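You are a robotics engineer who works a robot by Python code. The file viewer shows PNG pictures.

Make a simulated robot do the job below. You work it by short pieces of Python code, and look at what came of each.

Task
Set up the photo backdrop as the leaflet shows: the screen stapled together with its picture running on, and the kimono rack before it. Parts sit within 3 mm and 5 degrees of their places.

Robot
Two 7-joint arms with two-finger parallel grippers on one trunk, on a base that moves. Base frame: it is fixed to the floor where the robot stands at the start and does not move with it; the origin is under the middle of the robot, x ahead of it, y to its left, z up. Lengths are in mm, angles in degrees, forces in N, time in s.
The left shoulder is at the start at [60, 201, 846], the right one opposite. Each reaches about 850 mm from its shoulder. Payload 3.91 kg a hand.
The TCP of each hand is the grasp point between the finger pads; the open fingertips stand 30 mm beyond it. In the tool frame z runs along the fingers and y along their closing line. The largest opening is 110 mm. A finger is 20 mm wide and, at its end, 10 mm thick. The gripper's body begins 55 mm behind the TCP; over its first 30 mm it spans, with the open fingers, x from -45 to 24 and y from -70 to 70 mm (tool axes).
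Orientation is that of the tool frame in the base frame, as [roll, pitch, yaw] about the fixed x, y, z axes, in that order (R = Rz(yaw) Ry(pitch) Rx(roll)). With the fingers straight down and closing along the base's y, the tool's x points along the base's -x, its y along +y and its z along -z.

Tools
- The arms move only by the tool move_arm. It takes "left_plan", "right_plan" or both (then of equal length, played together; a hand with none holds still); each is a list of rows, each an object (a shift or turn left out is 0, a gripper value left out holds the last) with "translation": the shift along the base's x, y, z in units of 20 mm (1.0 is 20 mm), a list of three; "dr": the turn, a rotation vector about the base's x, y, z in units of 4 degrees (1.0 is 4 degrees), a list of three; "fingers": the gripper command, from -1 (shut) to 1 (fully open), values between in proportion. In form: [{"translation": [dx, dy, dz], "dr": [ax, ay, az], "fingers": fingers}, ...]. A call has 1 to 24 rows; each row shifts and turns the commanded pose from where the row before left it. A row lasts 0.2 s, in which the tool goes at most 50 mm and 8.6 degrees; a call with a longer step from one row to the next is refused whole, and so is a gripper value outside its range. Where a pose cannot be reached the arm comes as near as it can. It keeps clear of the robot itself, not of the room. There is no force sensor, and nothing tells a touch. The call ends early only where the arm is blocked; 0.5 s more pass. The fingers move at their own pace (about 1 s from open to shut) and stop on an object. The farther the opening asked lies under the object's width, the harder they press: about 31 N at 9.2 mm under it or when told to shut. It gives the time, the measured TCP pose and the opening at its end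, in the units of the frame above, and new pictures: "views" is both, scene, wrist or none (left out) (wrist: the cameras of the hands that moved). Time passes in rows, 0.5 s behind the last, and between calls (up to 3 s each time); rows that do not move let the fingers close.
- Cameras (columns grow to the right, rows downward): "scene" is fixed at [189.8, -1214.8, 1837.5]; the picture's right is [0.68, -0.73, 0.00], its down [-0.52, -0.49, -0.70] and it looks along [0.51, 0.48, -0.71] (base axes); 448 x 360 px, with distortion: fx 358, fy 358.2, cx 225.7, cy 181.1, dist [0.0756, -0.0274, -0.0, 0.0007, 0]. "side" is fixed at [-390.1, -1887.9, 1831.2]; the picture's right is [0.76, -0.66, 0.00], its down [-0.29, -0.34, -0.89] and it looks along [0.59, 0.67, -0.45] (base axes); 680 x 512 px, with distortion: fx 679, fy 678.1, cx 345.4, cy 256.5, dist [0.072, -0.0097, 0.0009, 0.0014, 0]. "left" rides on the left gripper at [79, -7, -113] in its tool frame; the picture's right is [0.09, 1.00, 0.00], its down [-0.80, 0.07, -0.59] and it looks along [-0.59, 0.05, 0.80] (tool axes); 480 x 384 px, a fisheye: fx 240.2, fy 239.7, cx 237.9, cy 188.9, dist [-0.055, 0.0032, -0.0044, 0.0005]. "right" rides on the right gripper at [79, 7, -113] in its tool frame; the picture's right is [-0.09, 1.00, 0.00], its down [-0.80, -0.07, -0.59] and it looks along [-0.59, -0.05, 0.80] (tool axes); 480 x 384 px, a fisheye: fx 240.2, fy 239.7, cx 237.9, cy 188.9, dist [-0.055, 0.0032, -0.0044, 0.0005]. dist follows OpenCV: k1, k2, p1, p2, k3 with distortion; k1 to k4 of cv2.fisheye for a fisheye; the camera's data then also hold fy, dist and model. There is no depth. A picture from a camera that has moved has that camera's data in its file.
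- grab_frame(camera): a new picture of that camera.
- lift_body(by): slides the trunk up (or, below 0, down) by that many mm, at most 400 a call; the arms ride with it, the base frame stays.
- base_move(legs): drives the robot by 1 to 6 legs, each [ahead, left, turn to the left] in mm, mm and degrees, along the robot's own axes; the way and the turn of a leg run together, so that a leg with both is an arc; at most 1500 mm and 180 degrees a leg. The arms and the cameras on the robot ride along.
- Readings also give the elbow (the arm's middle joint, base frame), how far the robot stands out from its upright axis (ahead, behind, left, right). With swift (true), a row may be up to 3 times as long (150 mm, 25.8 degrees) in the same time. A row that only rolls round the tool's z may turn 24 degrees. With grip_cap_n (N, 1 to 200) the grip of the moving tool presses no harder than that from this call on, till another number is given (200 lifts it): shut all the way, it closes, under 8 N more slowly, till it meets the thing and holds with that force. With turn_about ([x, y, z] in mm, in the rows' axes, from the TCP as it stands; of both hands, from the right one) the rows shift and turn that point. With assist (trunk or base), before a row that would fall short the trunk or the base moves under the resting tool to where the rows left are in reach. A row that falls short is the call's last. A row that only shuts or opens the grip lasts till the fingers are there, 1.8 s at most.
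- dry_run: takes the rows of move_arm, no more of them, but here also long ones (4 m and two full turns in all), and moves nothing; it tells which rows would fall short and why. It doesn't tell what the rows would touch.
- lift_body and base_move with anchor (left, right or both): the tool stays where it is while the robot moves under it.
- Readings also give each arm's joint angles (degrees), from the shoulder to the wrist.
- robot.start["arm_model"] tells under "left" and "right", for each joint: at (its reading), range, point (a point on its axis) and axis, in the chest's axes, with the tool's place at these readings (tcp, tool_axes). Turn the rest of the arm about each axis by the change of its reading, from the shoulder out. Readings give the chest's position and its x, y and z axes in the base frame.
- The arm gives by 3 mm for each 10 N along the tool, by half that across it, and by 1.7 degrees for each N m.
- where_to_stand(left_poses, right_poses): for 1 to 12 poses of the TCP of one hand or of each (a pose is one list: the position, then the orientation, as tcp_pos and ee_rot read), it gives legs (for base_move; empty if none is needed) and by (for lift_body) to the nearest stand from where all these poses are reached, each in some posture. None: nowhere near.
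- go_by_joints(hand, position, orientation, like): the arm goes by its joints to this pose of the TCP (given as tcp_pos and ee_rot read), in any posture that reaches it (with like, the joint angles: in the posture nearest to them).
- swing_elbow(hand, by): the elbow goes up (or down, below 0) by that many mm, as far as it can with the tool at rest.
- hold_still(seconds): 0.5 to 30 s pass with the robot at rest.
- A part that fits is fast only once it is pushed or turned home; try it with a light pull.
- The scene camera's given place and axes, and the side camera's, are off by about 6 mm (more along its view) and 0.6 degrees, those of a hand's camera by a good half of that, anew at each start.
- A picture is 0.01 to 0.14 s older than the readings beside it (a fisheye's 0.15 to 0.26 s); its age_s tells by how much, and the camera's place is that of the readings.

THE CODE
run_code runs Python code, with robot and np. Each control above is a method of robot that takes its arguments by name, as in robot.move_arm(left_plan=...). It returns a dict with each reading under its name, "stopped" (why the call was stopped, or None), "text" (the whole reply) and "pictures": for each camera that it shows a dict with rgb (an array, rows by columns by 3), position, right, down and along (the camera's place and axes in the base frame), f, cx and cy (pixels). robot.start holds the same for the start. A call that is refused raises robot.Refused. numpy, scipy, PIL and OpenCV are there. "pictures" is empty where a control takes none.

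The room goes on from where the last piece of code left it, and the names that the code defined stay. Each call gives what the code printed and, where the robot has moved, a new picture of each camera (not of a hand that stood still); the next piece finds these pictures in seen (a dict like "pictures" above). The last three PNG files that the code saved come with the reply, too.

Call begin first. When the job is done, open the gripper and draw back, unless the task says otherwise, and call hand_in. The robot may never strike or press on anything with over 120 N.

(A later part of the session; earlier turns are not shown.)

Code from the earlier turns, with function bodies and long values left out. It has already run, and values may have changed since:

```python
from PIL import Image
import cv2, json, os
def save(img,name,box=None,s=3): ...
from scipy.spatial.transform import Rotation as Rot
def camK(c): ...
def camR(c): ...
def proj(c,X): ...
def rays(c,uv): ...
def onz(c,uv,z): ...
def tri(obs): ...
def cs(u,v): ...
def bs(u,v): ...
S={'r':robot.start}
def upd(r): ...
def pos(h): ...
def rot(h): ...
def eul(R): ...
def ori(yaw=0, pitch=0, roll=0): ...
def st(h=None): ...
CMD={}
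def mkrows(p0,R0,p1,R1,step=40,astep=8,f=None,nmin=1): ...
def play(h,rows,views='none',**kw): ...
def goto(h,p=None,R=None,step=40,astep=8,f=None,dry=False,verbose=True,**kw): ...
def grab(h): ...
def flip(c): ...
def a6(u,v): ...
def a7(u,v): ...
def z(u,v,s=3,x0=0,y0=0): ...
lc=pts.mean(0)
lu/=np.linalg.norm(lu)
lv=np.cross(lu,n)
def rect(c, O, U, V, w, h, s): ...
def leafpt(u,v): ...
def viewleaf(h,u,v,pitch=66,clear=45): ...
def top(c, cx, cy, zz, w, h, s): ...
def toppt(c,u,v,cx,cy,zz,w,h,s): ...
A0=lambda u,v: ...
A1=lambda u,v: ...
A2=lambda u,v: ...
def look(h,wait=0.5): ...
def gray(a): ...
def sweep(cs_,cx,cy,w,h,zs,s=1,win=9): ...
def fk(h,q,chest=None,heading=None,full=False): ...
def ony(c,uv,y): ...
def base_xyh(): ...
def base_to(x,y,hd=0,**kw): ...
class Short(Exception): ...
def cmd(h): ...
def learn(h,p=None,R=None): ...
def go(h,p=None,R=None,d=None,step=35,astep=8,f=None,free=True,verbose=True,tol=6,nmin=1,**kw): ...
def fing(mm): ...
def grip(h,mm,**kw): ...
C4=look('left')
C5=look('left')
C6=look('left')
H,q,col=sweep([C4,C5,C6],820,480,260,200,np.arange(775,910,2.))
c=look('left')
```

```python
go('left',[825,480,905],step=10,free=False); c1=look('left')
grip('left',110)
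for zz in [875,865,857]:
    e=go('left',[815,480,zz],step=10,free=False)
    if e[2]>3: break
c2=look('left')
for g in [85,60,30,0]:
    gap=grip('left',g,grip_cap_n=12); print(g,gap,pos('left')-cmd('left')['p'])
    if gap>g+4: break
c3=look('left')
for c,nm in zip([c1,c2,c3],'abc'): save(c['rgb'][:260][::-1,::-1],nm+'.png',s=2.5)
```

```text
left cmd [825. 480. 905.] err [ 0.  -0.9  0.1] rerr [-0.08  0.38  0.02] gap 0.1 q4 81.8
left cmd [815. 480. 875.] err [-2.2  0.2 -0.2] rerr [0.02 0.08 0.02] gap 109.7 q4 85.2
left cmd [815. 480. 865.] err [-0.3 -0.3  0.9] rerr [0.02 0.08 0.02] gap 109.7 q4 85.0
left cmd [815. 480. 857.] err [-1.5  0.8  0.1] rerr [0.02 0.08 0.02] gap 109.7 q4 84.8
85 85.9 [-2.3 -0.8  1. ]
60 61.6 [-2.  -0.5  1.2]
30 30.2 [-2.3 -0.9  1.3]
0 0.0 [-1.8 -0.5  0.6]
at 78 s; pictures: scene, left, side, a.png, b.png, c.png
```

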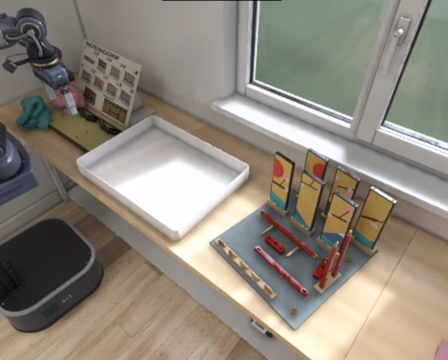

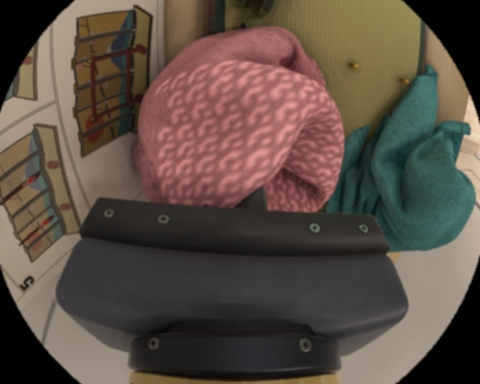

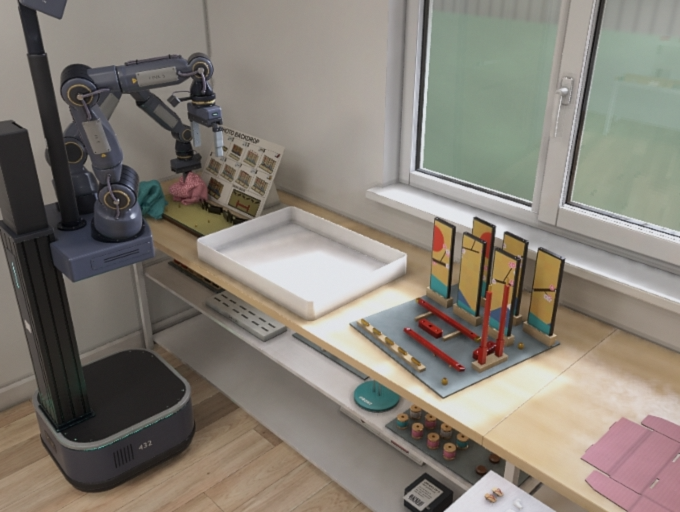

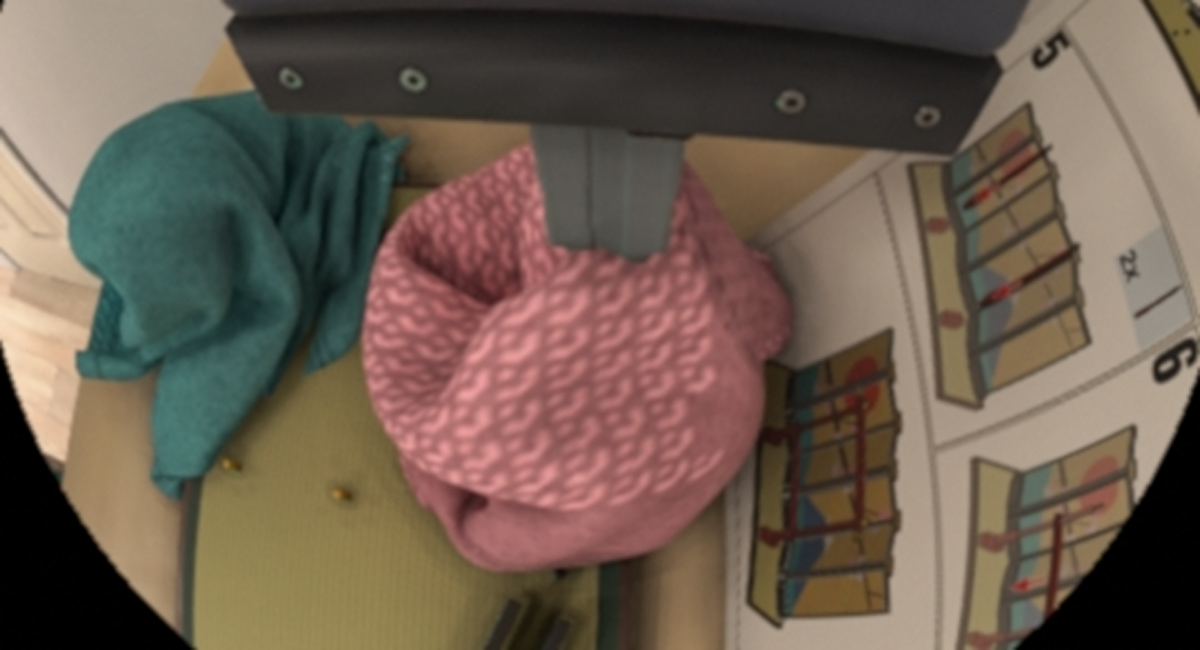

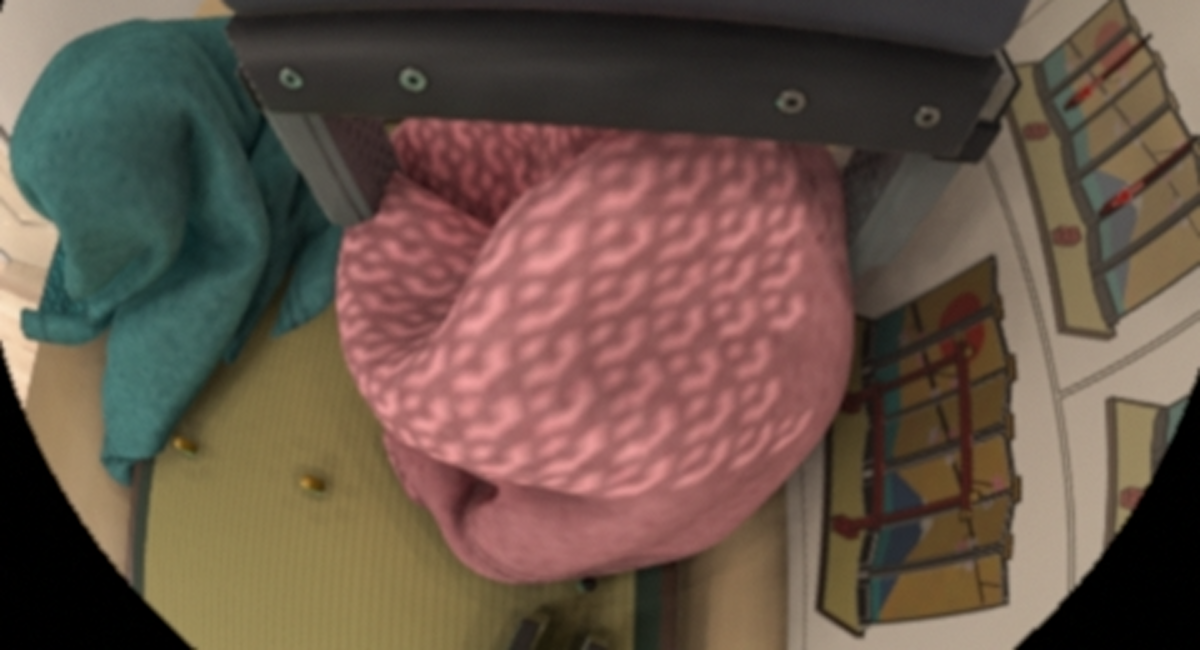

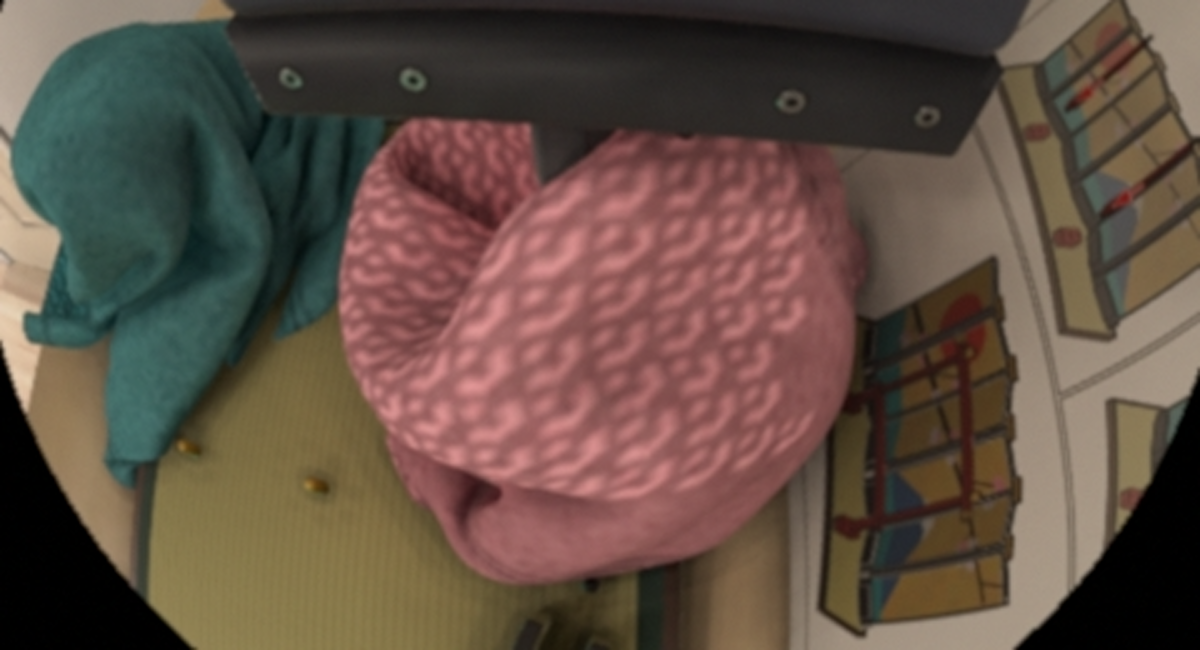

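```python
go('left',[815,480,960],step=15,free=False); c4=look('left')
grip('left',110,grip_cap_n=200)
go('left',[790,470,1020]); C4b=look('left')
a=top(C4,740,440,795,420,340,3); b=top(C4b,740,440,795,420,340,3)
Image.fromarray(np.dstack([a[...,1],b[...,1],b[...,1]])).save('a.png')
d=np.abs(c2['rgb'].astype(int)-c3['rgb'].astype(int)).sum(2)
save(np.dstack([c2['rgb'][...,1],c3['rgb'][...,1],c3['rgb'][...,1]])[:260][::-1,::-1],'b.png',s=3)
save(c4['rgb'][:260][::-1,::-1],'c.png',s=2.5)
```

```text
left cmd [815. 480. 960.] err [-0.6 -0.2  1.8] rerr [-0.08  0.38  0.12] gap 0.0 q4 83.6
left cmd [ 790.  470. 1020.] err [-1.5 -1.2  1.8] rerr [ 0.02  0.08 -0.08] gap 109.7 q4 87.1
at 84 s; pictures: scene, left, side, a.png, b.png, c.png
```

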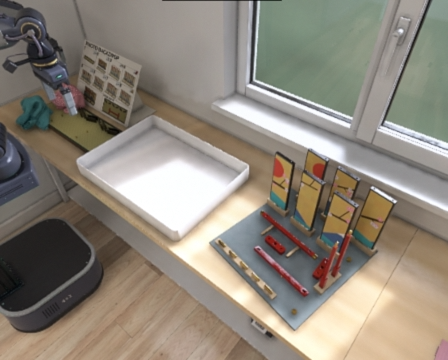

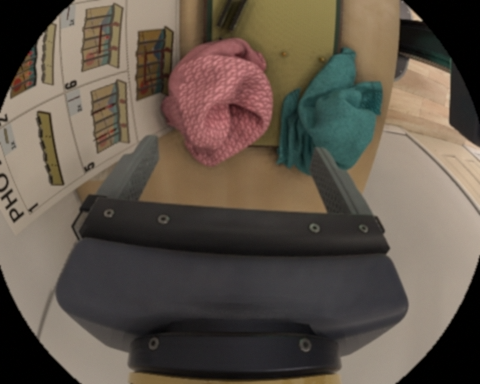

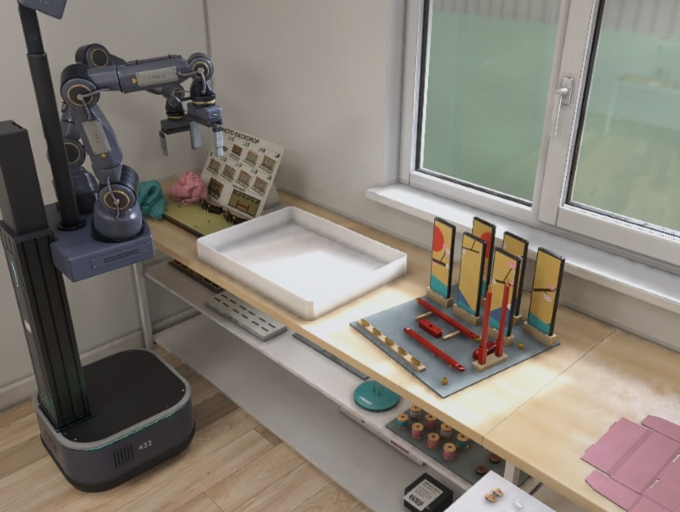

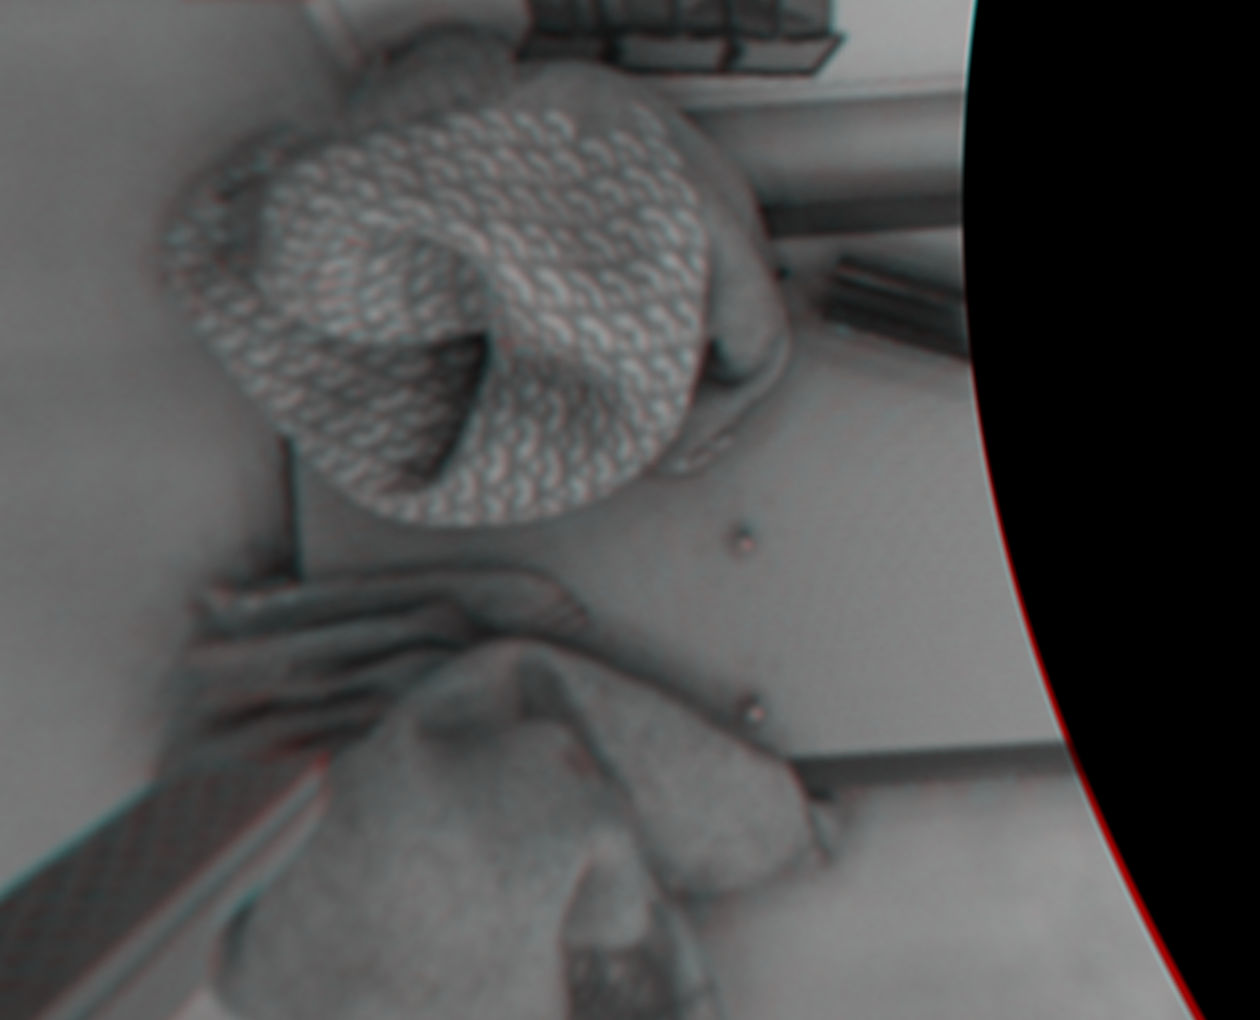

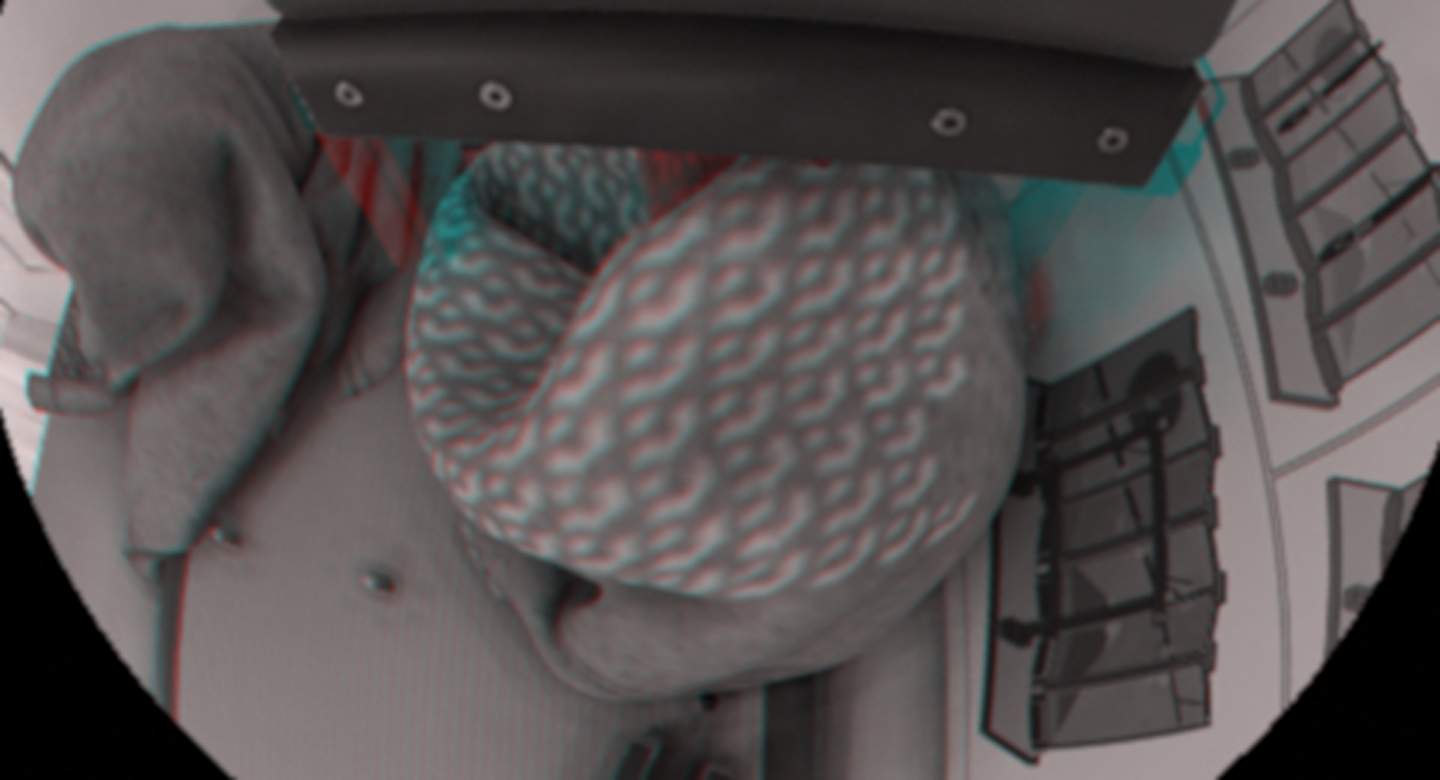

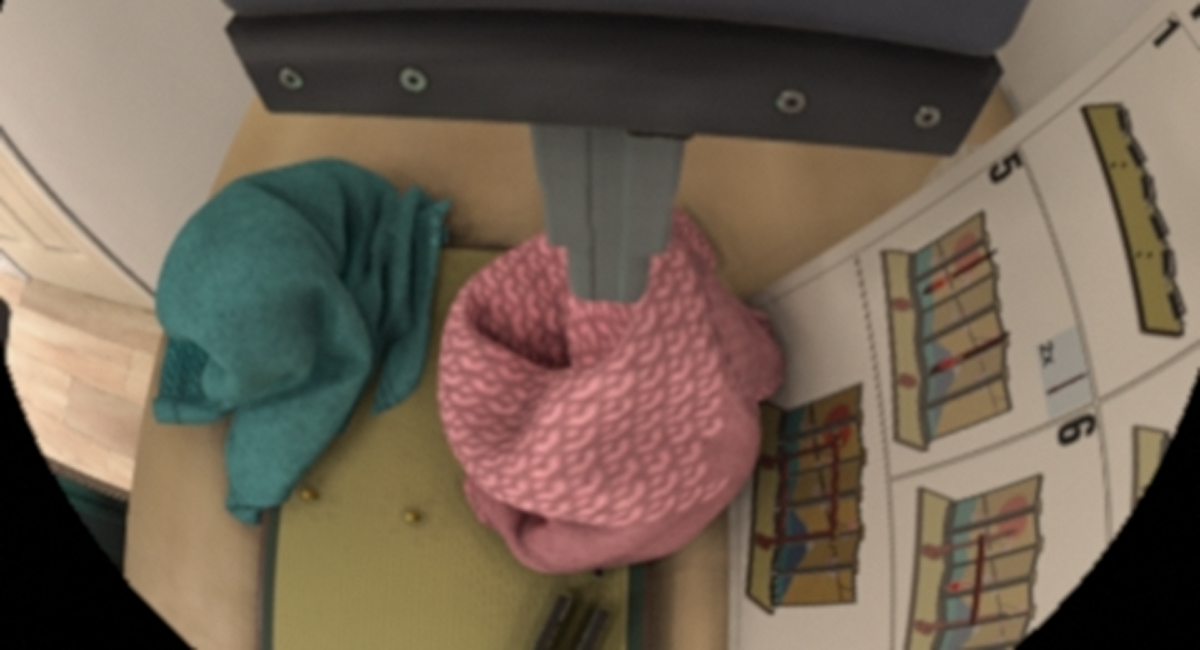

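```python
go('left',[700,420,1150],ori(45,0)); go('left',[560,350,1200],ori(0,0)); st('left')
r=upd(robot.lift_body(by=40)); CMD.clear(); print(r['trunk travel left (down, up)'])
base_to(280,250,25); st()
```

```text
left cmd [ 700.  420. 1150.] err [-1.7 -1.2  1.1] rerr [-0.07 -0.21 -0.  ] gap 109.7 q4 94.4
left cmd [ 560.  350. 1200.] err [-0.5  0.4  0. ] rerr [ 0.1  0.1 -0.2] gap 109.7 q4 108.2
left pos [ 559.5  350.4 1200. ] rot [179.9, -0.1, 179.8] gap 109.7 q [-27.9, -6.9, 6.1, 108.2, -15.8, 90.2, 35.3] elb [304.3, 531.4, 1399.6]
base [278.5, 195.5, 0.2] chest [281.7, 196.6, 1095.1] out [331.0, 287.0, 409.0, 477.0] t 87.1
[-579.0, 11.0]
base [281.3 252.6  25.2] chest [282.7, 251.4, 1135.1]
left pos [ 469.4  508.6 1238.6] rot [-180.0, -0.2, -155.0] gap 109.7 q [-26.0, -6.8, 7.8, 108.0, -15.6, 90.2, 35.0] elb [162.9, 561.7, 1440.2]
right pos [ 686.8   -7.6 1288.9] rot [180.0, -0.1, -154.8] gap 110.1 q [30.9, -16.3, 7.6, 90.4, -16.4, 97.3, -26.7] elb [375.5, 2.3, 1452.9]
base [281.3, 252.6, 25.2] chest [282.7, 251.4, 1135.1] out [332.0, 287.0, 407.0, 476.0] t 90.4
at 90 s; pictures: scene, right, left, side
```

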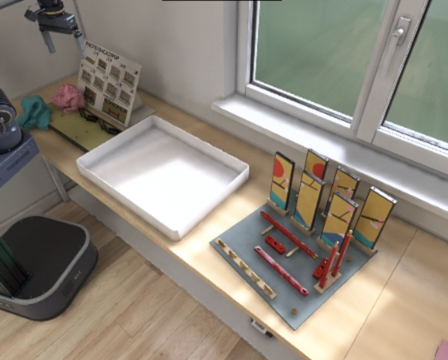

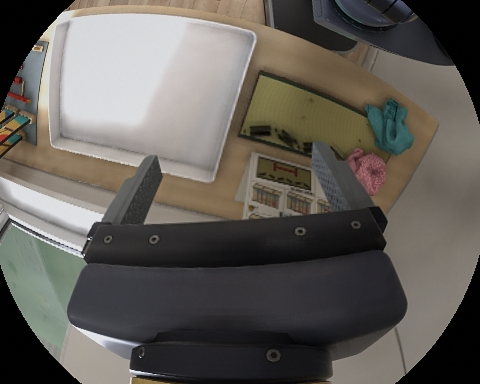

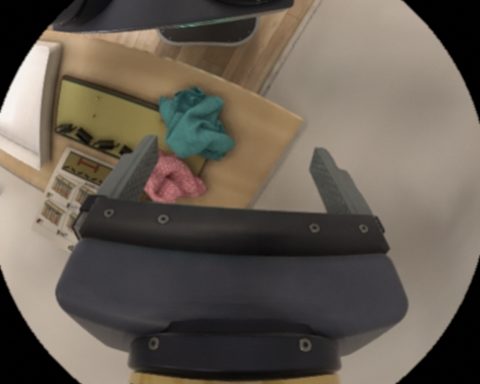

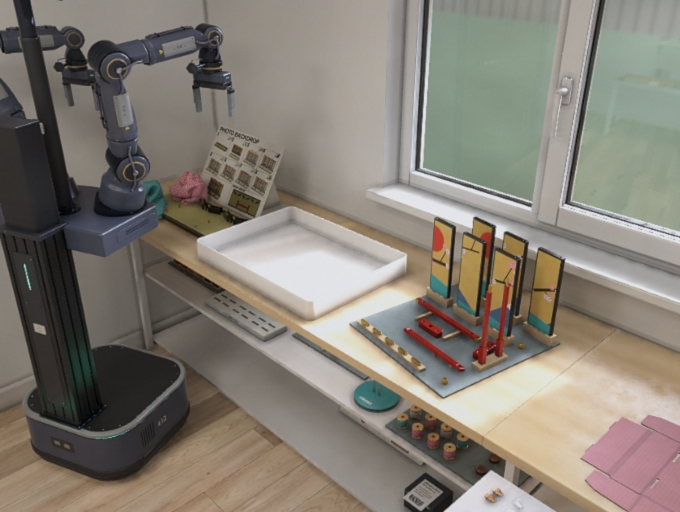

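```python
def look(h,wait=0.5):
    if wait: upd(robot.hold_still(seconds=wait))
    r=robot.grab_frame(camera=h); c=dict(r['pictures'][h]); 
    if h+'_tcp_pos' in r: S['r']=r
    c['tp']=pos(h); c['tR']=rot(h); c['gap']=S['r'][h+'_finger_gap']; c['hand']=h; c['q']=S['r'][h+'_joint angles']
    c['cp']=cmd(h)['p'].copy(); c['cR']=cmd(h)['R']; c['chest']=S['r']['chest position']
    return c
go('right',[760,200,1050],ori(10,0))
go('right',[780,250,1000],ori(0,0))
CAL=[]
views=[([780,250,1000],(0,0,0)),([800,320,950],(0,0,0)),([810,170,950],(0,0,0)),([820,250,910],(0,0,0)),([760,250,930],(0,20,0)),([780,200,930],(0,10,20)),([780,300,930],(0,10,-20)),
([780,300,950],(-30,0,0)),([790,260,940],(35,0,0)),([790,300,950],(65,0,0)),([790,300,960],(90,0,0)),([790,220,920],(90,0,0)),([790,380,940],(90,0,0)),([770,300,940],(90,15,-15)),([790,300,1020],(120,0,0)),([780,320,960],(110,-12,10))]
for p,a in views:
    e=go('right',p,ori(*a),free=False)
    if np.linalg.norm(e)>6: break
    CAL.append(look('right'))
save(CAL[0]['rgb'][:215][::-1,::-1],'a.png',s=3); save(CAL[3]['rgb'][:215][::-1,::-1],'b.png',s=3); save(CAL[11]['rgb'][:215][::-1,::-1],'c.png',s=3)
```

```text
right cmd [ 760.  200. 1050.] err [-1.2 -0.4 -0.6] rerr [0.08 0.12 0.2 ] gap 110.1 q4 110.2
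right cmd [ 780.  250. 1000.] err [0.7 0.7 2.3] rerr [ 0.   0.2 -0.1] gap 110.1 q4 105.2
right cmd [ 780.  250. 1000.] err [0.2 1.6 1.1] rerr [ 0.1  0.1 -0. ] gap 110.1 q4 105.3
right cmd [800. 320. 950.] err [1.3 1.9 0. ] rerr [ 0.   0.2 -0. ] gap 110.1 q4 94.9
right cmd [810. 170. 950.] err [ 0.  -1.5  0.9] rerr [ 0.1  0.2 -0. ] gap 110.1 q4 105.6
right cmd [820. 250. 910.] err [-0.8  1.  -0.1] rerr [ 0.   0.2 -0. ] gap 110.1 q4 98.6
right cmd [760. 250. 930.] err [-1.1  0.5  0.3] rerr [-0.  -0.2 -0.3] gap 110.1 q4 123.9
right cmd [780. 200. 930.] err [-0.1  0.7  0.2] rerr [-0.19 -0.1  -0.38] gap 110.1 q4 120.7
right cmd [780. 300. 930.] err [-0.1  0.2  0.6] rerr [-0.4  -0.13 -0.32] gap 110.1 q4 99.1
right cmd [780. 300. 950.] err [ 0.  -1.4  1.1] rerr [-0.31  0.06 -0.5 ] gap 110.1 q4 101.6
right cmd [790. 260. 940.] err [-1.1  0.6  0.4] rerr [ 0.12 -0.16  0.3 ] gap 110.1 q4 104.0
right cmd [790. 300. 950.] err [-2.2  1.7  0.1] rerr [ 0.18 -0.08 -0.2 ] gap 110.1 q4 99.9
right cmd [790. 300. 960.] err [-0.5  1.9 -0.5] rerr [ 0.3  0.1 -0.1] gap 110.1 q4 99.6
right cmd [790. 220. 920.] err [-0.9 -0.3 -1.8] rerr [ 0.2 -0.  -0.2] gap 110.1 q4 107.3
right cmd [790. 380. 940.] err [-2.   1.8  1.8] rerr [ 0.1  0.1 -0.3] gap 110.1 q4 89.2
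right cmd [770. 300. 940.] err [-1.1  0.  -0.6] rerr [ 0.33 -0.07 -0.19] gap 110.1 q4 119.1
right cmd [ 790.  300. 1020.] err [-1.6  0.9  2.6] rerr [0.04 0.14 0.  ] gap 110.1 q4 97.5
right cmd [780. 320. 960.] err [-0.6  1.1 -1. ] rerr [ 0.15 -0.06 -0.19] gap 110.1 q4 88.5
at 123 s; pictures: scene, right, side, a.png, b.png, c.png
```

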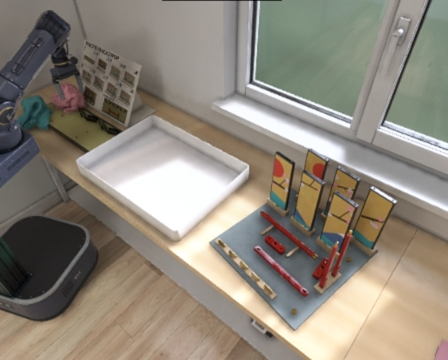

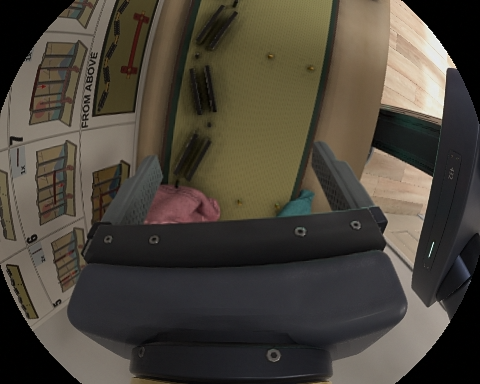

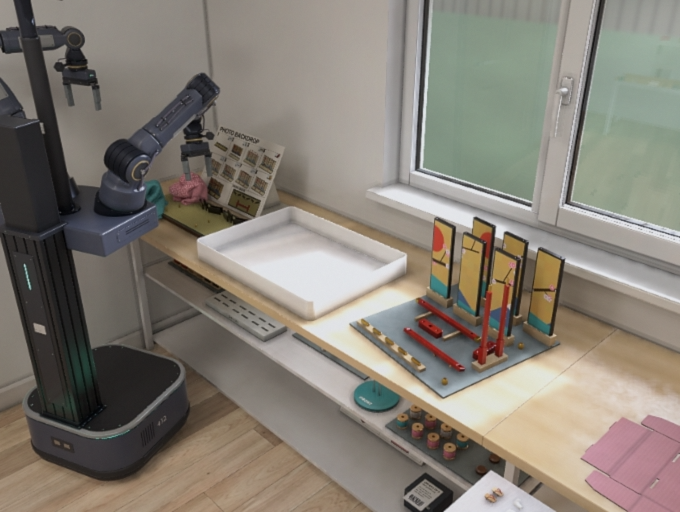

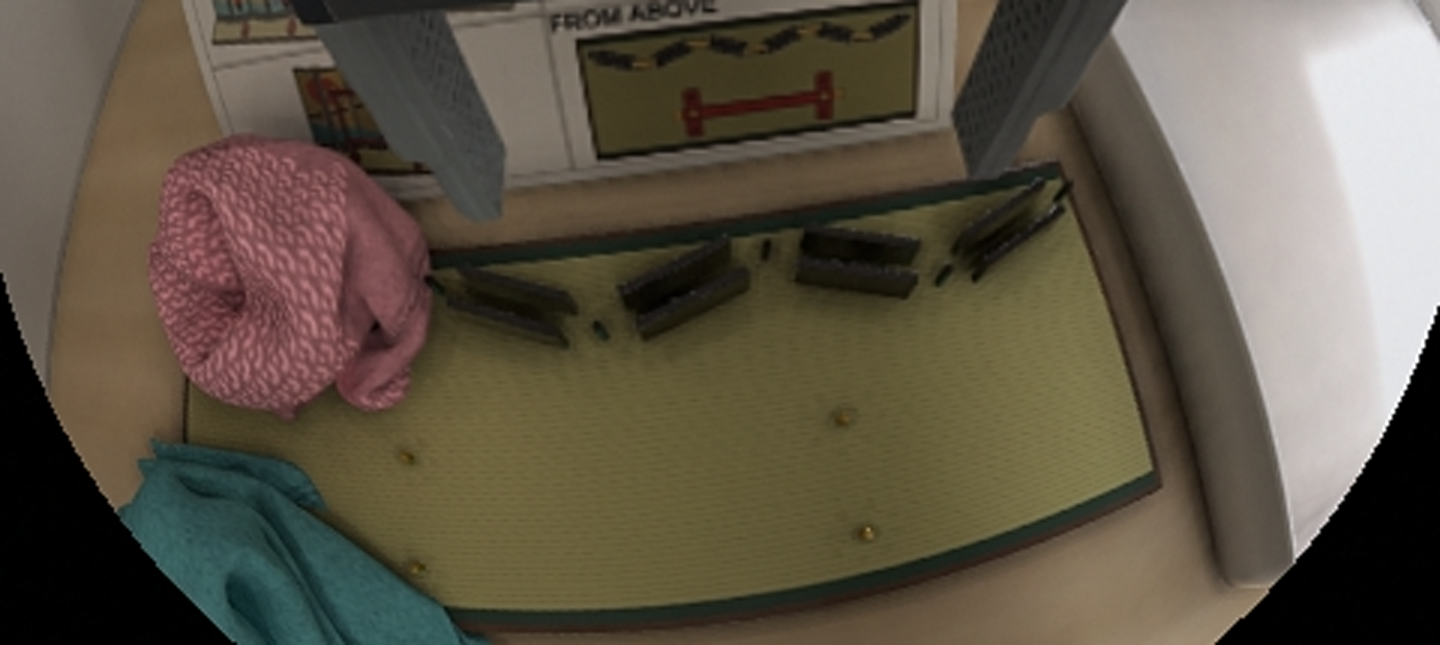

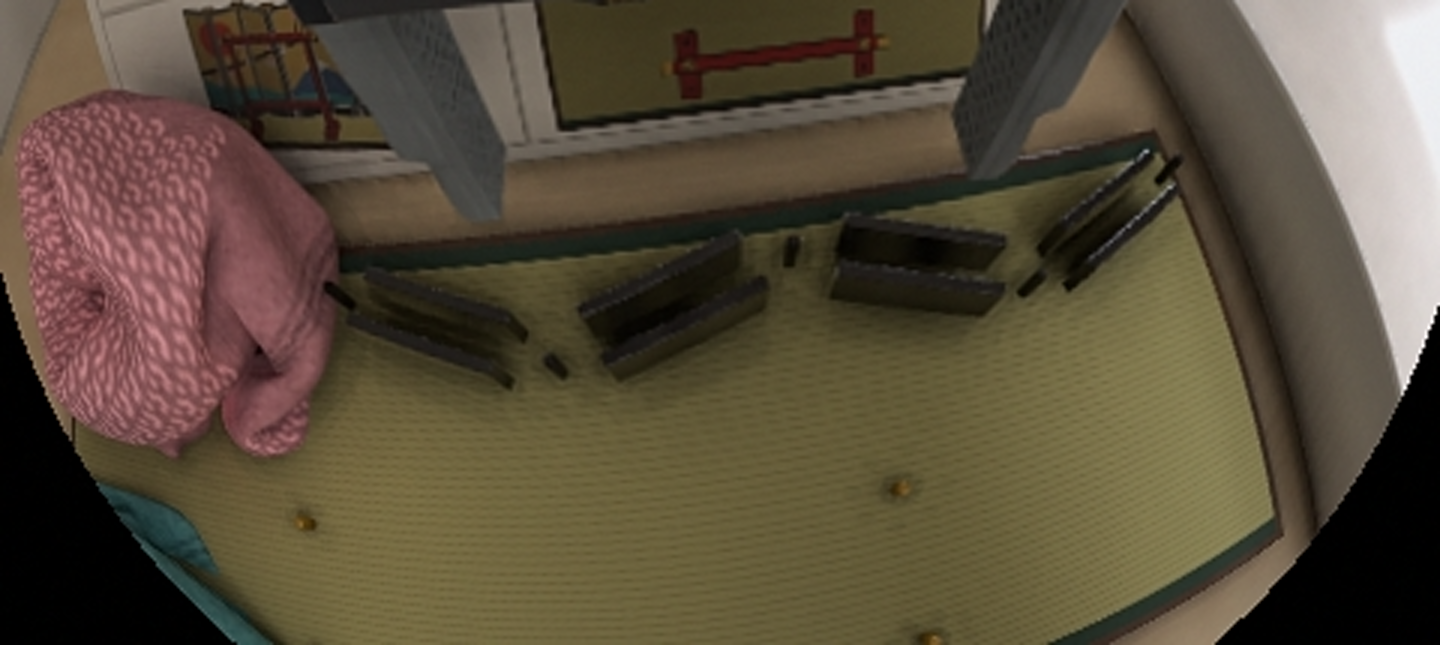

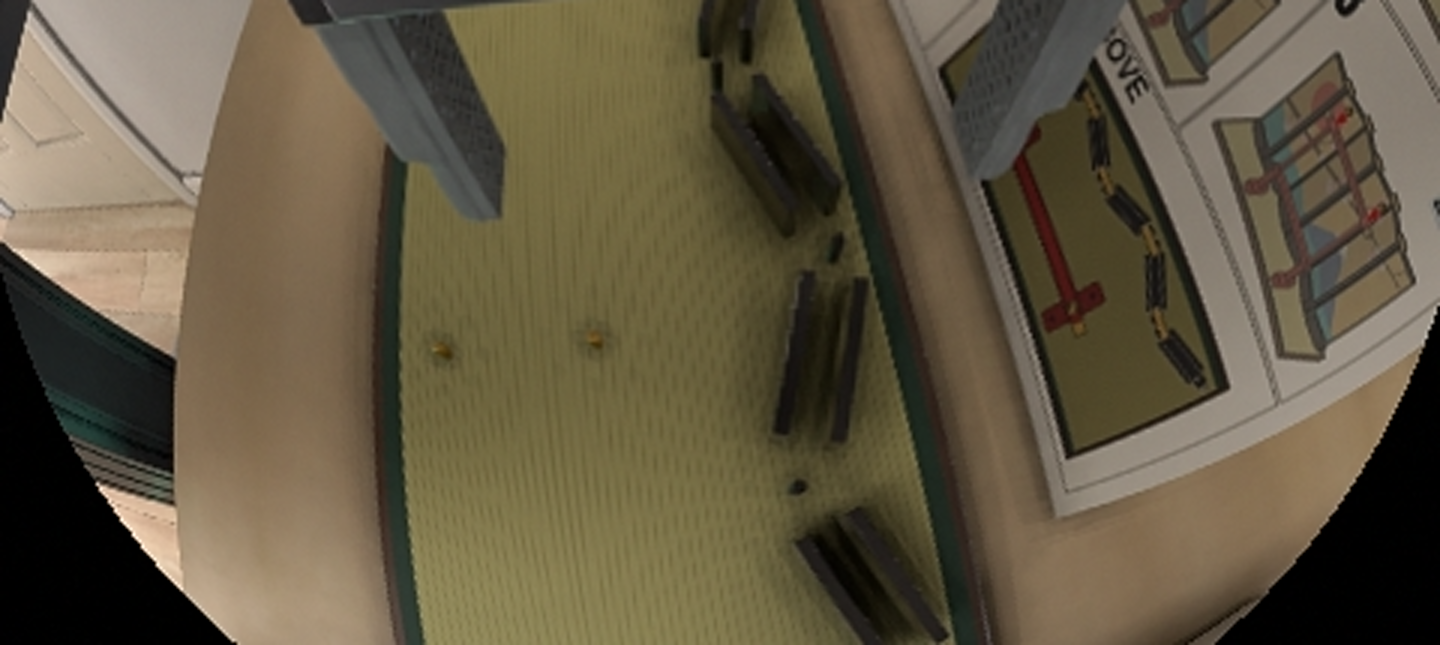

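```python
import pickle
from scipy.sparse import lil_matrix
from scipy import ndimage as ndi
NOM={'right':(np.array([79,7,-113.]),None),'left':(np.array([79,-7,-113.]),None)}
def meanrot(Rs): return Rot.from_quat([r.as_quat() for r in Rs]).mean()
Rtc=meanrot([c['tR'].inv()*Rot.from_matrix(camR(c).T) for c in CAL]); ptc=np.mean([c['tR'].inv().apply(c['position']-c['tp']) for c in CAL],0)
print(Rtc.as_matrix().T.round(4).tolist(),ptc)
print('pos scatter',np.std([c['tR'].inv().apply(c['position']-c['tp']) for c in CAL],0),'rot scatter',np.std([((c['tR']*Rtc).inv()*Rot.from_matrix(camR(c).T)).as_rotvec(degrees=True) for c in CAL],0))
def setcam(c,p,Rc):
    d=dict(c); M=Rc.as_matrix(); d['position']=np.array(p,float); d['right'],d['down'],d['along']=M[:,0],M[:,1],M[:,2]; return d
def mask_open(h='right'):
    m=np.zeros((384,480),np.uint8); cv2.circle(m,(238,189),238,1,-1)
    if h=='right':
        cv2.fillPoly(m,[np.array([(60,384),(60,290),(82,225),(100,205),(125,175),(150,150),(163,152),(166,182),(150,216),(322,206),(307,165),(309,138),(327,137),(340,158),(352,160),(378,202),(392,210),(412,290),(412,384)])],0)
    else:
        cv2.fillPoly(m,[np.array([(50,384),(50,280),(70,215),(85,190),(120,150),(148,130),(162,132),(163,162),(143,197),(322,206),(305,168),(312,143),(328,143),(352,168),(380,210),(395,240),(412,290),(412,384)])],0)
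    return m
MK={'right':mask_open('right'),'left':mask_open('left')}
save((CAL[0]['rgb']*(0.5+0.5*MK['right'][...,None])).astype(np.uint8),'a.png',s=2)
def patch(c,X,U,V,half,res):
    k=int(round(half/res)); a=np.arange(-k,k+1)*res
    Pp=X+a[None,:,None]*U+a[:,None,None]*V
    uv=proj(c,Pp.reshape(-1,3)).reshape(len(a),len(a),2).astype(np.float32)
    if 'g' not in c: c['g']=gray(c['rgb'])
    ok=cv2.remap(c.get('mask',MK[c['hand']]),uv[...,0],uv[...,1],cv2.INTER_NEAREST,borderValue=0).min()>0 and uv[...,1].min()>2
    sc_=np.linalg.svd(np.array([uv[k,k+1]-uv[k,k],uv[k+1,k]-uv[k,k]])/res)[1]
    return cv2.remap(c['g'],uv[...,0],uv[...,1],cv2.INTER_CUBIC),ok,sc_
def subpeak(r):
    i,j=np.unravel_index(r.argmax(),r.shape)
    if i in(0,r.shape[0]-1) or j in(0,r.shape[1]-1): return None
    g=np.array([r[i,j+1]-r[i,j-1],r[i+1,j]-r[i-1,j]])/2
    hxy=(r[i+1,j+1]-r[i+1,j-1]-r[i-1,j+1]+r[i-1,j-1])/4
    Hh=np.array([[r[i,j+1]-2*r[i,j]+r[i,j-1],hxy],[hxy,r[i+1,j]-2*r[i,j]+r[i-1,j]]])
    if np.linalg.det(Hh)<=1e-9: return None
    d=-np.linalg.solve(Hh,g)
    if np.abs(d).max()>1.2: return None
    return np.array([j,i])+d-(np.array(r.shape[::-1])-1)/2,r[i,j]
def track(cams,feats,half=9,srch=6,res=0.5,thr=0.85):
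    obs=[]
    for k,(X,U,V) in enumerate(feats):
        ps=[patch(c,X,U,V,half+srch,res) for c in cams]
        vis=[i for i,p in enumerate(ps) if p[1] and p[2][1]>0.4]
        if len(vis)<3: continue
        ref=max(vis,key=lambda i:ps[i][2][1]); m=int(round(srch/res)); T=cv2.GaussianBlur(ps[ref][0],(0,0),1)[m:-m,m:-m]
        o=[]
        for i in vis:
            r=cv2.matchTemplate(cv2.GaussianBlur(ps[i][0],(0,0),1),T,cv2.TM_CCOEFF_NORMED); s_=subpeak(r)
            if s_ is None or s_[1]<thr: continue
            o.append((i,k,proj(cams[i],X+s_[0][0]*res*U+s_[0][1]*res*V)[0]))
        if len(o)>=3: obs+=o
    return obs
def detect(cams,O,U,V,w,h,mind=14,ql=0.06,mx=80):
    F=[]
    for c in cams:
        im=gray(rect(c,O,U,V,w,h,1)); mk=rect(dict(c,rgb=cv2.erode(c.get('mask',MK[c['hand']]),np.ones((15,15)))*255),O,U,V,w,h,1)
        p=cv2.goodFeaturesToTrack(im,mx,ql,mind,mask=(mk>250).astype(np.uint8),blockSize=9)
        if p is None: continue
        for u,v in p[:,0]:
            X=np.array(O)+np.array(U)*(u+.5-w/2)+np.array(V)*(v+.5-h/2)
            if all(np.linalg.norm(X-f[0])>mind for f in F): F.append((X,np.array(U,float),np.array(V,float)))
    return F
F=detect([CAL[i] for i in (0,4,11,13,14,15)],leafpt(600,560),lu,lv,390,270)
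F=[f for f in F if not (f[0][1]>400 and f[0][2]<880)]
nl=len(F)
ex,ey=np.array([0,-1.,0]),np.array([-1.,0,0])
for X in [(723,402,797),(667,398,797),(735,202,797),(680,199,797),(663,47,793),(842,56,793)]: F.append((np.array(X,float),ex,ey))
obs=track(CAL,F,thr=0.8); print(nl,len(F),len(obs),np.bincount([o[0] for o in obs]))
```

```text
[[-0.0881, 0.9961, 0.0004], [-0.8008, -0.0706, -0.5947], [-0.5924, -0.0527, 0.804]] [  77.88    6.55 -113.08]
pos scatter [0.62 1.27 0.76] rot scatter [0.08 0.09 0.07]
114 120 304 [10  6 10  8  9  7  9  8  9 23 38 19 31 39 44 34]
at 123 s; pictures: a.png
```

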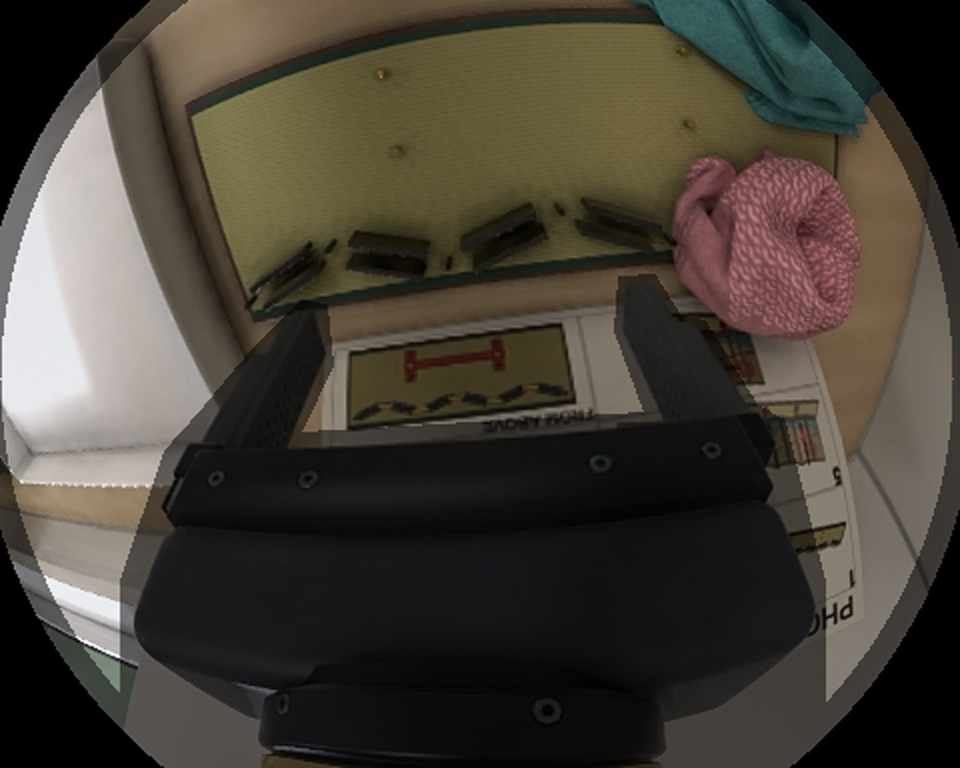

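```python
RNOM={'right':Rot.from_matrix(np.array([[-0.0881,0.9961,0.0004],[-0.8008,-0.0706,-0.5947],[-0.5924,-0.0527,0.804]]).T),
      'left':Rot.from_matrix(np.array([[0.0876,0.9962,0.0],[-0.8014,0.0705,-0.594],[-0.5917,0.052,0.8045]]).T)}
PNOM={'right':np.array([79,7,-113.]),'left':np.array([79,-7,-113.])}
HE={'right':(PNOM['right'].copy(),RNOM['right']),'left':(PNOM['left'].copy(),RNOM['left'])}
def readpose(c):
    # tool pose from the two readings (TCP and camera), averaged
    h=c['hand']
    if 'raw' not in c: c['raw']=(np.array(c['position']),Rot.from_matrix(camR(c).T))
    R2=c['raw'][1]*RNOM[h].inv(); Rm=meanrot([c['tR'],R2]); p2=c['raw'][0]-Rm.apply(PNOM[h])
    return (c['tp']+p2)/2,Rm
for c in CAL: readpose(c)
def ba(cams,feats,obs,prior,he0,sp=0.7,sr=0.15,spx=0.25,fit_he=True):
    N=len(cams); ids=sorted({o[1] for o in obs}); ix={k:i for i,k in enumerate(ids)}
    oi=np.array([o[0] for o in obs]); ok=np.array([ix[o[1]] for o in obs]); uv=np.array([o[2] for o in obs])
    X0=np.array([feats[k][0] for k in ids])
    def unpack(x):
        hp=he0[0]+x[:3]; hR=he0[1]*Rot.from_rotvec(x[3:6],degrees=True)
        T=[(prior[i][0]+x[6+6*i:9+6*i],Rot.from_rotvec(x[9+6*i:12+6*i],degrees=True)*prior[i][1]) for i in range(N)]
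        return (hp,hR),T,X0+x[6+6*N:].reshape(-1,3)
    def res(x):
        he,T,X=unpack(x); r=np.zeros((len(obs),2))
        for i in range(N):
            m=oi==i
            if m.any(): r[m]=proj(setcam(cams[i],T[i][0]+T[i][1].apply(he[0]),T[i][1]*he[1]),X[ok[m]])-uv[m]
        r=r/spx; nr=np.linalg.norm(r,axis=1,keepdims=True); r=r*np.sqrt(np.log1p(nr**2/4)*4)/np.maximum(nr,1e-9)
        pr=x[6:6+6*N].reshape(N,6)/np.array([sp]*3+[sr]*3)
        return np.r_[r.ravel(),pr.ravel(),x[:3]/(3 if fit_he else 1e-3),x[3:6]/(0.4 if fit_he else 1e-4),x[6+6*N:]/20]
    nx=6+6*N+3*len(ids); Sp=lil_matrix((2*len(obs)+nx,nx),dtype=int)
    for j in range(len(obs)):
        for a in (0,1):
            Sp[2*j+a,:6]=1; Sp[2*j+a,6+6*oi[j]:12+6*oi[j]]=1; Sp[2*j+a,6+6*N+3*ok[j]:9+6*N+3*ok[j]]=1
    for j in range(6*N): Sp[2*len(obs)+j,6+j]=1
    for j in range(6): Sp[2*len(obs)+6*N+j,j]=1
    for j in range(3*len(ids)): Sp[2*len(obs)+6*N+6+j,6+6*N+j]=1
    from scipy.optimize._numdiff import approx_derivative,group_columns
    Sp=Sp.tocsr(); grp=group_columns(Sp); x=np.zeros(nx); lam=1e-3; r=res(x)
    for it in range(25):
        J=approx_derivative(res,x,method='2-point',abs_step=1e-4,sparsity=(Sp,grp)).toarray(); A=J.T@J; g=J.T@r
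        while True:
            d=-np.linalg.solve(A+lam*np.diag(np.diag(A))*1e-3,g); r2=res(x+d)
            if r2@r2<r@r or lam>1e6: break
            lam*=10
        x=x+d; done=r@r-r2@r2<1e-2; r=r2; lam/=5
        if done: break
    he,T,X=unpack(x); sd_=np.sqrt(np.diag(np.linalg.inv(A)))
    print('px rms',np.sqrt(np.mean(r[:2*len(obs)]**2))*spx,'he',he[0],x[3:6],'sd',sd_[:6],'nobs',len(obs))
    f2=list(feats)
    for k in ids: f2[k]=(X[ix[k]],)+tuple(feats[k][1:])
    return he,T,f2,[setcam(cams[i],T[i][0]+T[i][1].apply(he[0]),T[i][1]*he[1]) for i in range(N)],x,sd_
pr=[readpose(c) for c in CAL]
he,T,F2,cams2,x,sd_=ba(CAL,F,obs,pr,(PNOM['right'],RNOM['right']))
print(np.array([f[0] for f in F2[nl:]]))
pts=np.array([F2[k][0] for k in {o[1] for o in obs} if k<nl]); 
for _ in range(3):
    lc2=pts.mean(0); n2=np.linalg.svd(pts-lc2)[2][2]; dd=(pts-lc2)@n2; pts=pts[np.abs(dd)<2.5*dd.std()]
n2*=-np.sign(n2[0]); print(lc2,n2,dd.std(),(lc-lc2)@n2)
```

```text
px rms 0.1476200861408205 he [  81.12   10.17 -116.  ] [ 0.16 -0.08  0.18] sd [0.55 0.53 1.19 0.09 0.13 0.16] nobs 304
[[720.57 405.72 796.99]
 [661.07 397.13 793.39]
 [731.85 204.16 795.47]
 [675.14 197.46 794.73]
 [663.    47.   793.  ]
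 [830.42  63.7  805.05]]
[941.68 288.45 881.15] [-0.86 -0.05  0.5 ] 0.27365794751083555 -3.4887064583811833
at 123 s; pictures: none, as the robot has not moved
```

```python
lu2=np.cross([0,0,1],n2); lu2/=np.linalg.norm(lu2); lv2=np.cross(lu2,n2)
Fl=detect([cams2[i] for i in (3,0,4,11,13,14,15)],lc2+lu2*((leafpt(600,560)-lc2)@lu2)+lv2*((leafpt(600,560)-lc2)@lv2),lu2,lv2,400,290,mind=10,ql=0.03,mx=120)
Fl=[f for f in Fl if not (f[0][1]>400 and f[0][2]<880)]; nl=len(Fl)
Fl+=[f for f in F2[-6:-2]]
Fl+=[(np.array(X,float),ex,ey) for X in [(667,48,792),(838,62,792)]]
# pink cloth texture
for X in [(760,470,847),(770,455,846),(755,490,842),(765,520,833),(780,540,828),(840,490,890),(830,440,869),(815,430,873),(845,470,887)]: Fl.append((np.array(X,float),ex,ey))
obs=track(cams2,Fl,half=7,srch=2.5,thr=0.8); print(nl,len(obs),np.bincount([o[0] for o in obs]))
for name,pr in [('read',[readpose(c) for c in CAL]),('cmd',[(c['cp'],c['cR']) for c in CAL])]:
    he,T,F3,cams3,x,sd_=ba(CAL,Fl,obs,pr,(PNOM['right'],RNOM['right']),sp=0.7,sr=0.15,spx=0.2)
    dx=x[6:6+6*len(CAL)].reshape(-1,6); print(name,'mean',dx.mean(0),'std',dx.std(0)); print(np.c_[dx,sd_[6:6+6*len(CAL)].reshape(-1,6)[:,:3]])
print('read-cmd',np.std([readpose(c)[0]-c['cp'] for c in CAL],0),np.mean([readpose(c)[0]-c['cp'] for c in CAL],0))
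print('fk-cmd',np.std([fk('right',c['q'])[0]-c['cp'] for c in CAL],0))
print(np.array([c['chest'] for c in CAL]))
```

```text
208 815 [ 37  13  39  33  32  27  19  43  16  54  90  43  73  90 116  90]
px rms 0.1064415004370747 he [  81.99   10.48 -116.13] [ 0.04 -0.04  0.19] sd [0.37 0.34 1.03 0.06 0.1  0.12] nobs 815
read mean [ 0.01  0.01 -0.01  0.01 -0.   -0.  ] std [0.36 0.35 0.35 0.05 0.09 0.08]
[[-0.21  0.63 -0.02  0.03 -0.02 -0.1   0.37  0.35  0.33]
 [-0.05 -0.34 -0.16 -0.06  0.01 -0.06  0.36  0.41  0.29]
 [ 0.05  0.35 -0.03 -0.03 -0.09 -0.14  0.39  0.41  0.36]
 [-0.11  0.09 -0.28 -0.09 -0.07 -0.11  0.31  0.29  0.3 ]
 [-0.08 -0.4   0.25  0.04  0.26  0.03  0.36  0.32  0.33]
 [-0.04 -0.51  0.08  0.11 -0.05  0.06  0.36  0.4   0.34]
 [ 0.61  0.14 -0.28 -0.03  0.09 -0.02  0.36  0.42  0.35]
 [-0.24  0.55 -0.66  0.02 -0.06 -0.09  0.37  0.4   0.31]
 [ 0.64 -0.02  0.28  0.07  0.04  0.07  0.37  0.37  0.29]
 [ 0.25 -0.18  0.21 -0.   -0.12  0.09  0.31  0.28  0.25]
 [-0.43 -0.64  0.13  0.02  0.04  0.07  0.28  0.32  0.25]
 [ 0.31 -0.14  0.39  0.01  0.01  0.05  0.35  0.42  0.31]
 [-0.42  0.25 -0.66 -0.05  0.01 -0.01  0.34  0.4   0.27]
 [-0.65 -0.08  0.61  0.09 -0.1  -0.05  0.34  0.4   0.31]
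 [ 0.42  0.2  -0.3   0.02  0.01  0.09  0.35  0.36  0.33]
 [ 0.12  0.19  0.3  -0.03  0.03  0.05  0.33  0.38  0.28]]
px rms 0.10626810038320783 he [  80.47   10.73 -114.44] [-0.08 -0.08  0.12] sd [0.37 0.34 1.03 0.06 0.1  0.12] nobs 815
cmd mean [ 0.03  0.01 -0.01  0.01 -0.   -0.  ] std [0.8  0.5  0.43 0.07 0.08 0.1 ]
[[-0.04  0.89 -0.02  0.09 -0.04  0.09  0.36  0.35  0.33]
 [ 0.99  0.08 -0.28  0.01 -0.    0.07  0.36  0.41  0.29]
 [-0.1  -0.5   0.33  0.02 -0.02 -0.03  0.39  0.41  0.36]
 [-1.31  0.19 -0.06  0.03 -0.    0.06  0.3   0.29  0.3 ]
 [-0.29 -0.43  0.66  0.1   0.19 -0.08  0.36  0.32  0.33]
 [ 0.55  0.38 -0.14 -0.12 -0.05 -0.14  0.36  0.4   0.35]
 [ 0.51 -0.09 -0.16 -0.08  0.05 -0.1   0.35  0.42  0.35]
 [-0.08 -0.49 -0.56 -0.07 -0.08 -0.25  0.37  0.39  0.3 ]
 [ 0.38  0.27  0.6   0.04  0.04  0.14  0.37  0.37  0.29]
 [-0.42  0.31 -0.11  0.12 -0.14  0.    0.31  0.28  0.25]
 [-0.2   0.12 -0.46  0.03  0.12  0.06  0.28  0.32  0.25]
 [ 0.47 -0.9  -0.39 -0.04  0.05 -0.04  0.35  0.42  0.3 ]
 [-1.47  0.66  0.88 -0.02  0.05 -0.04  0.34  0.4   0.27]
 [-0.69 -0.78 -0.36  0.09 -0.06 -0.01  0.34  0.4   0.31]
 [ 0.24  0.58  0.37 -0.06 -0.13  0.14  0.35  0.36  0.33]
 [ 1.93 -0.12 -0.5  -0.04 -0.03  0.05  0.33  0.38  0.28]]
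read-cmd [0.86 1.09 0.76] [0.03 0.85 0.37]
fk-cmd [0.69 0.95 0.59]
[[ 282.6  252.1 1134.4]
 [ 284.   252.9 1134.1]
 [ 284.7  253.  1134.4]
 [ 284.8  253.2 1134.6]
 [ 284.4  253.3 1134.1]
 [ 283.8  252.6 1134.9]
 [ 284.2  253.1 1134.5]
 [ 284.6  251.8 1133.8]
 [ 284.6  251.6 1133.6]
 [ 283.   252.7 1132.6]
 [ 283.   252.7 1133. ]
 [ 282.9  252.5 1133. ]
 [ 283.5  253.6 1133.4]
 [ 283.3  253.2 1133.5]
 [ 283.4  253.3 1133.5]
 [ 283.5  253.5 1133.3]]
at 123 s; pictures: none, as the robot has not moved
```

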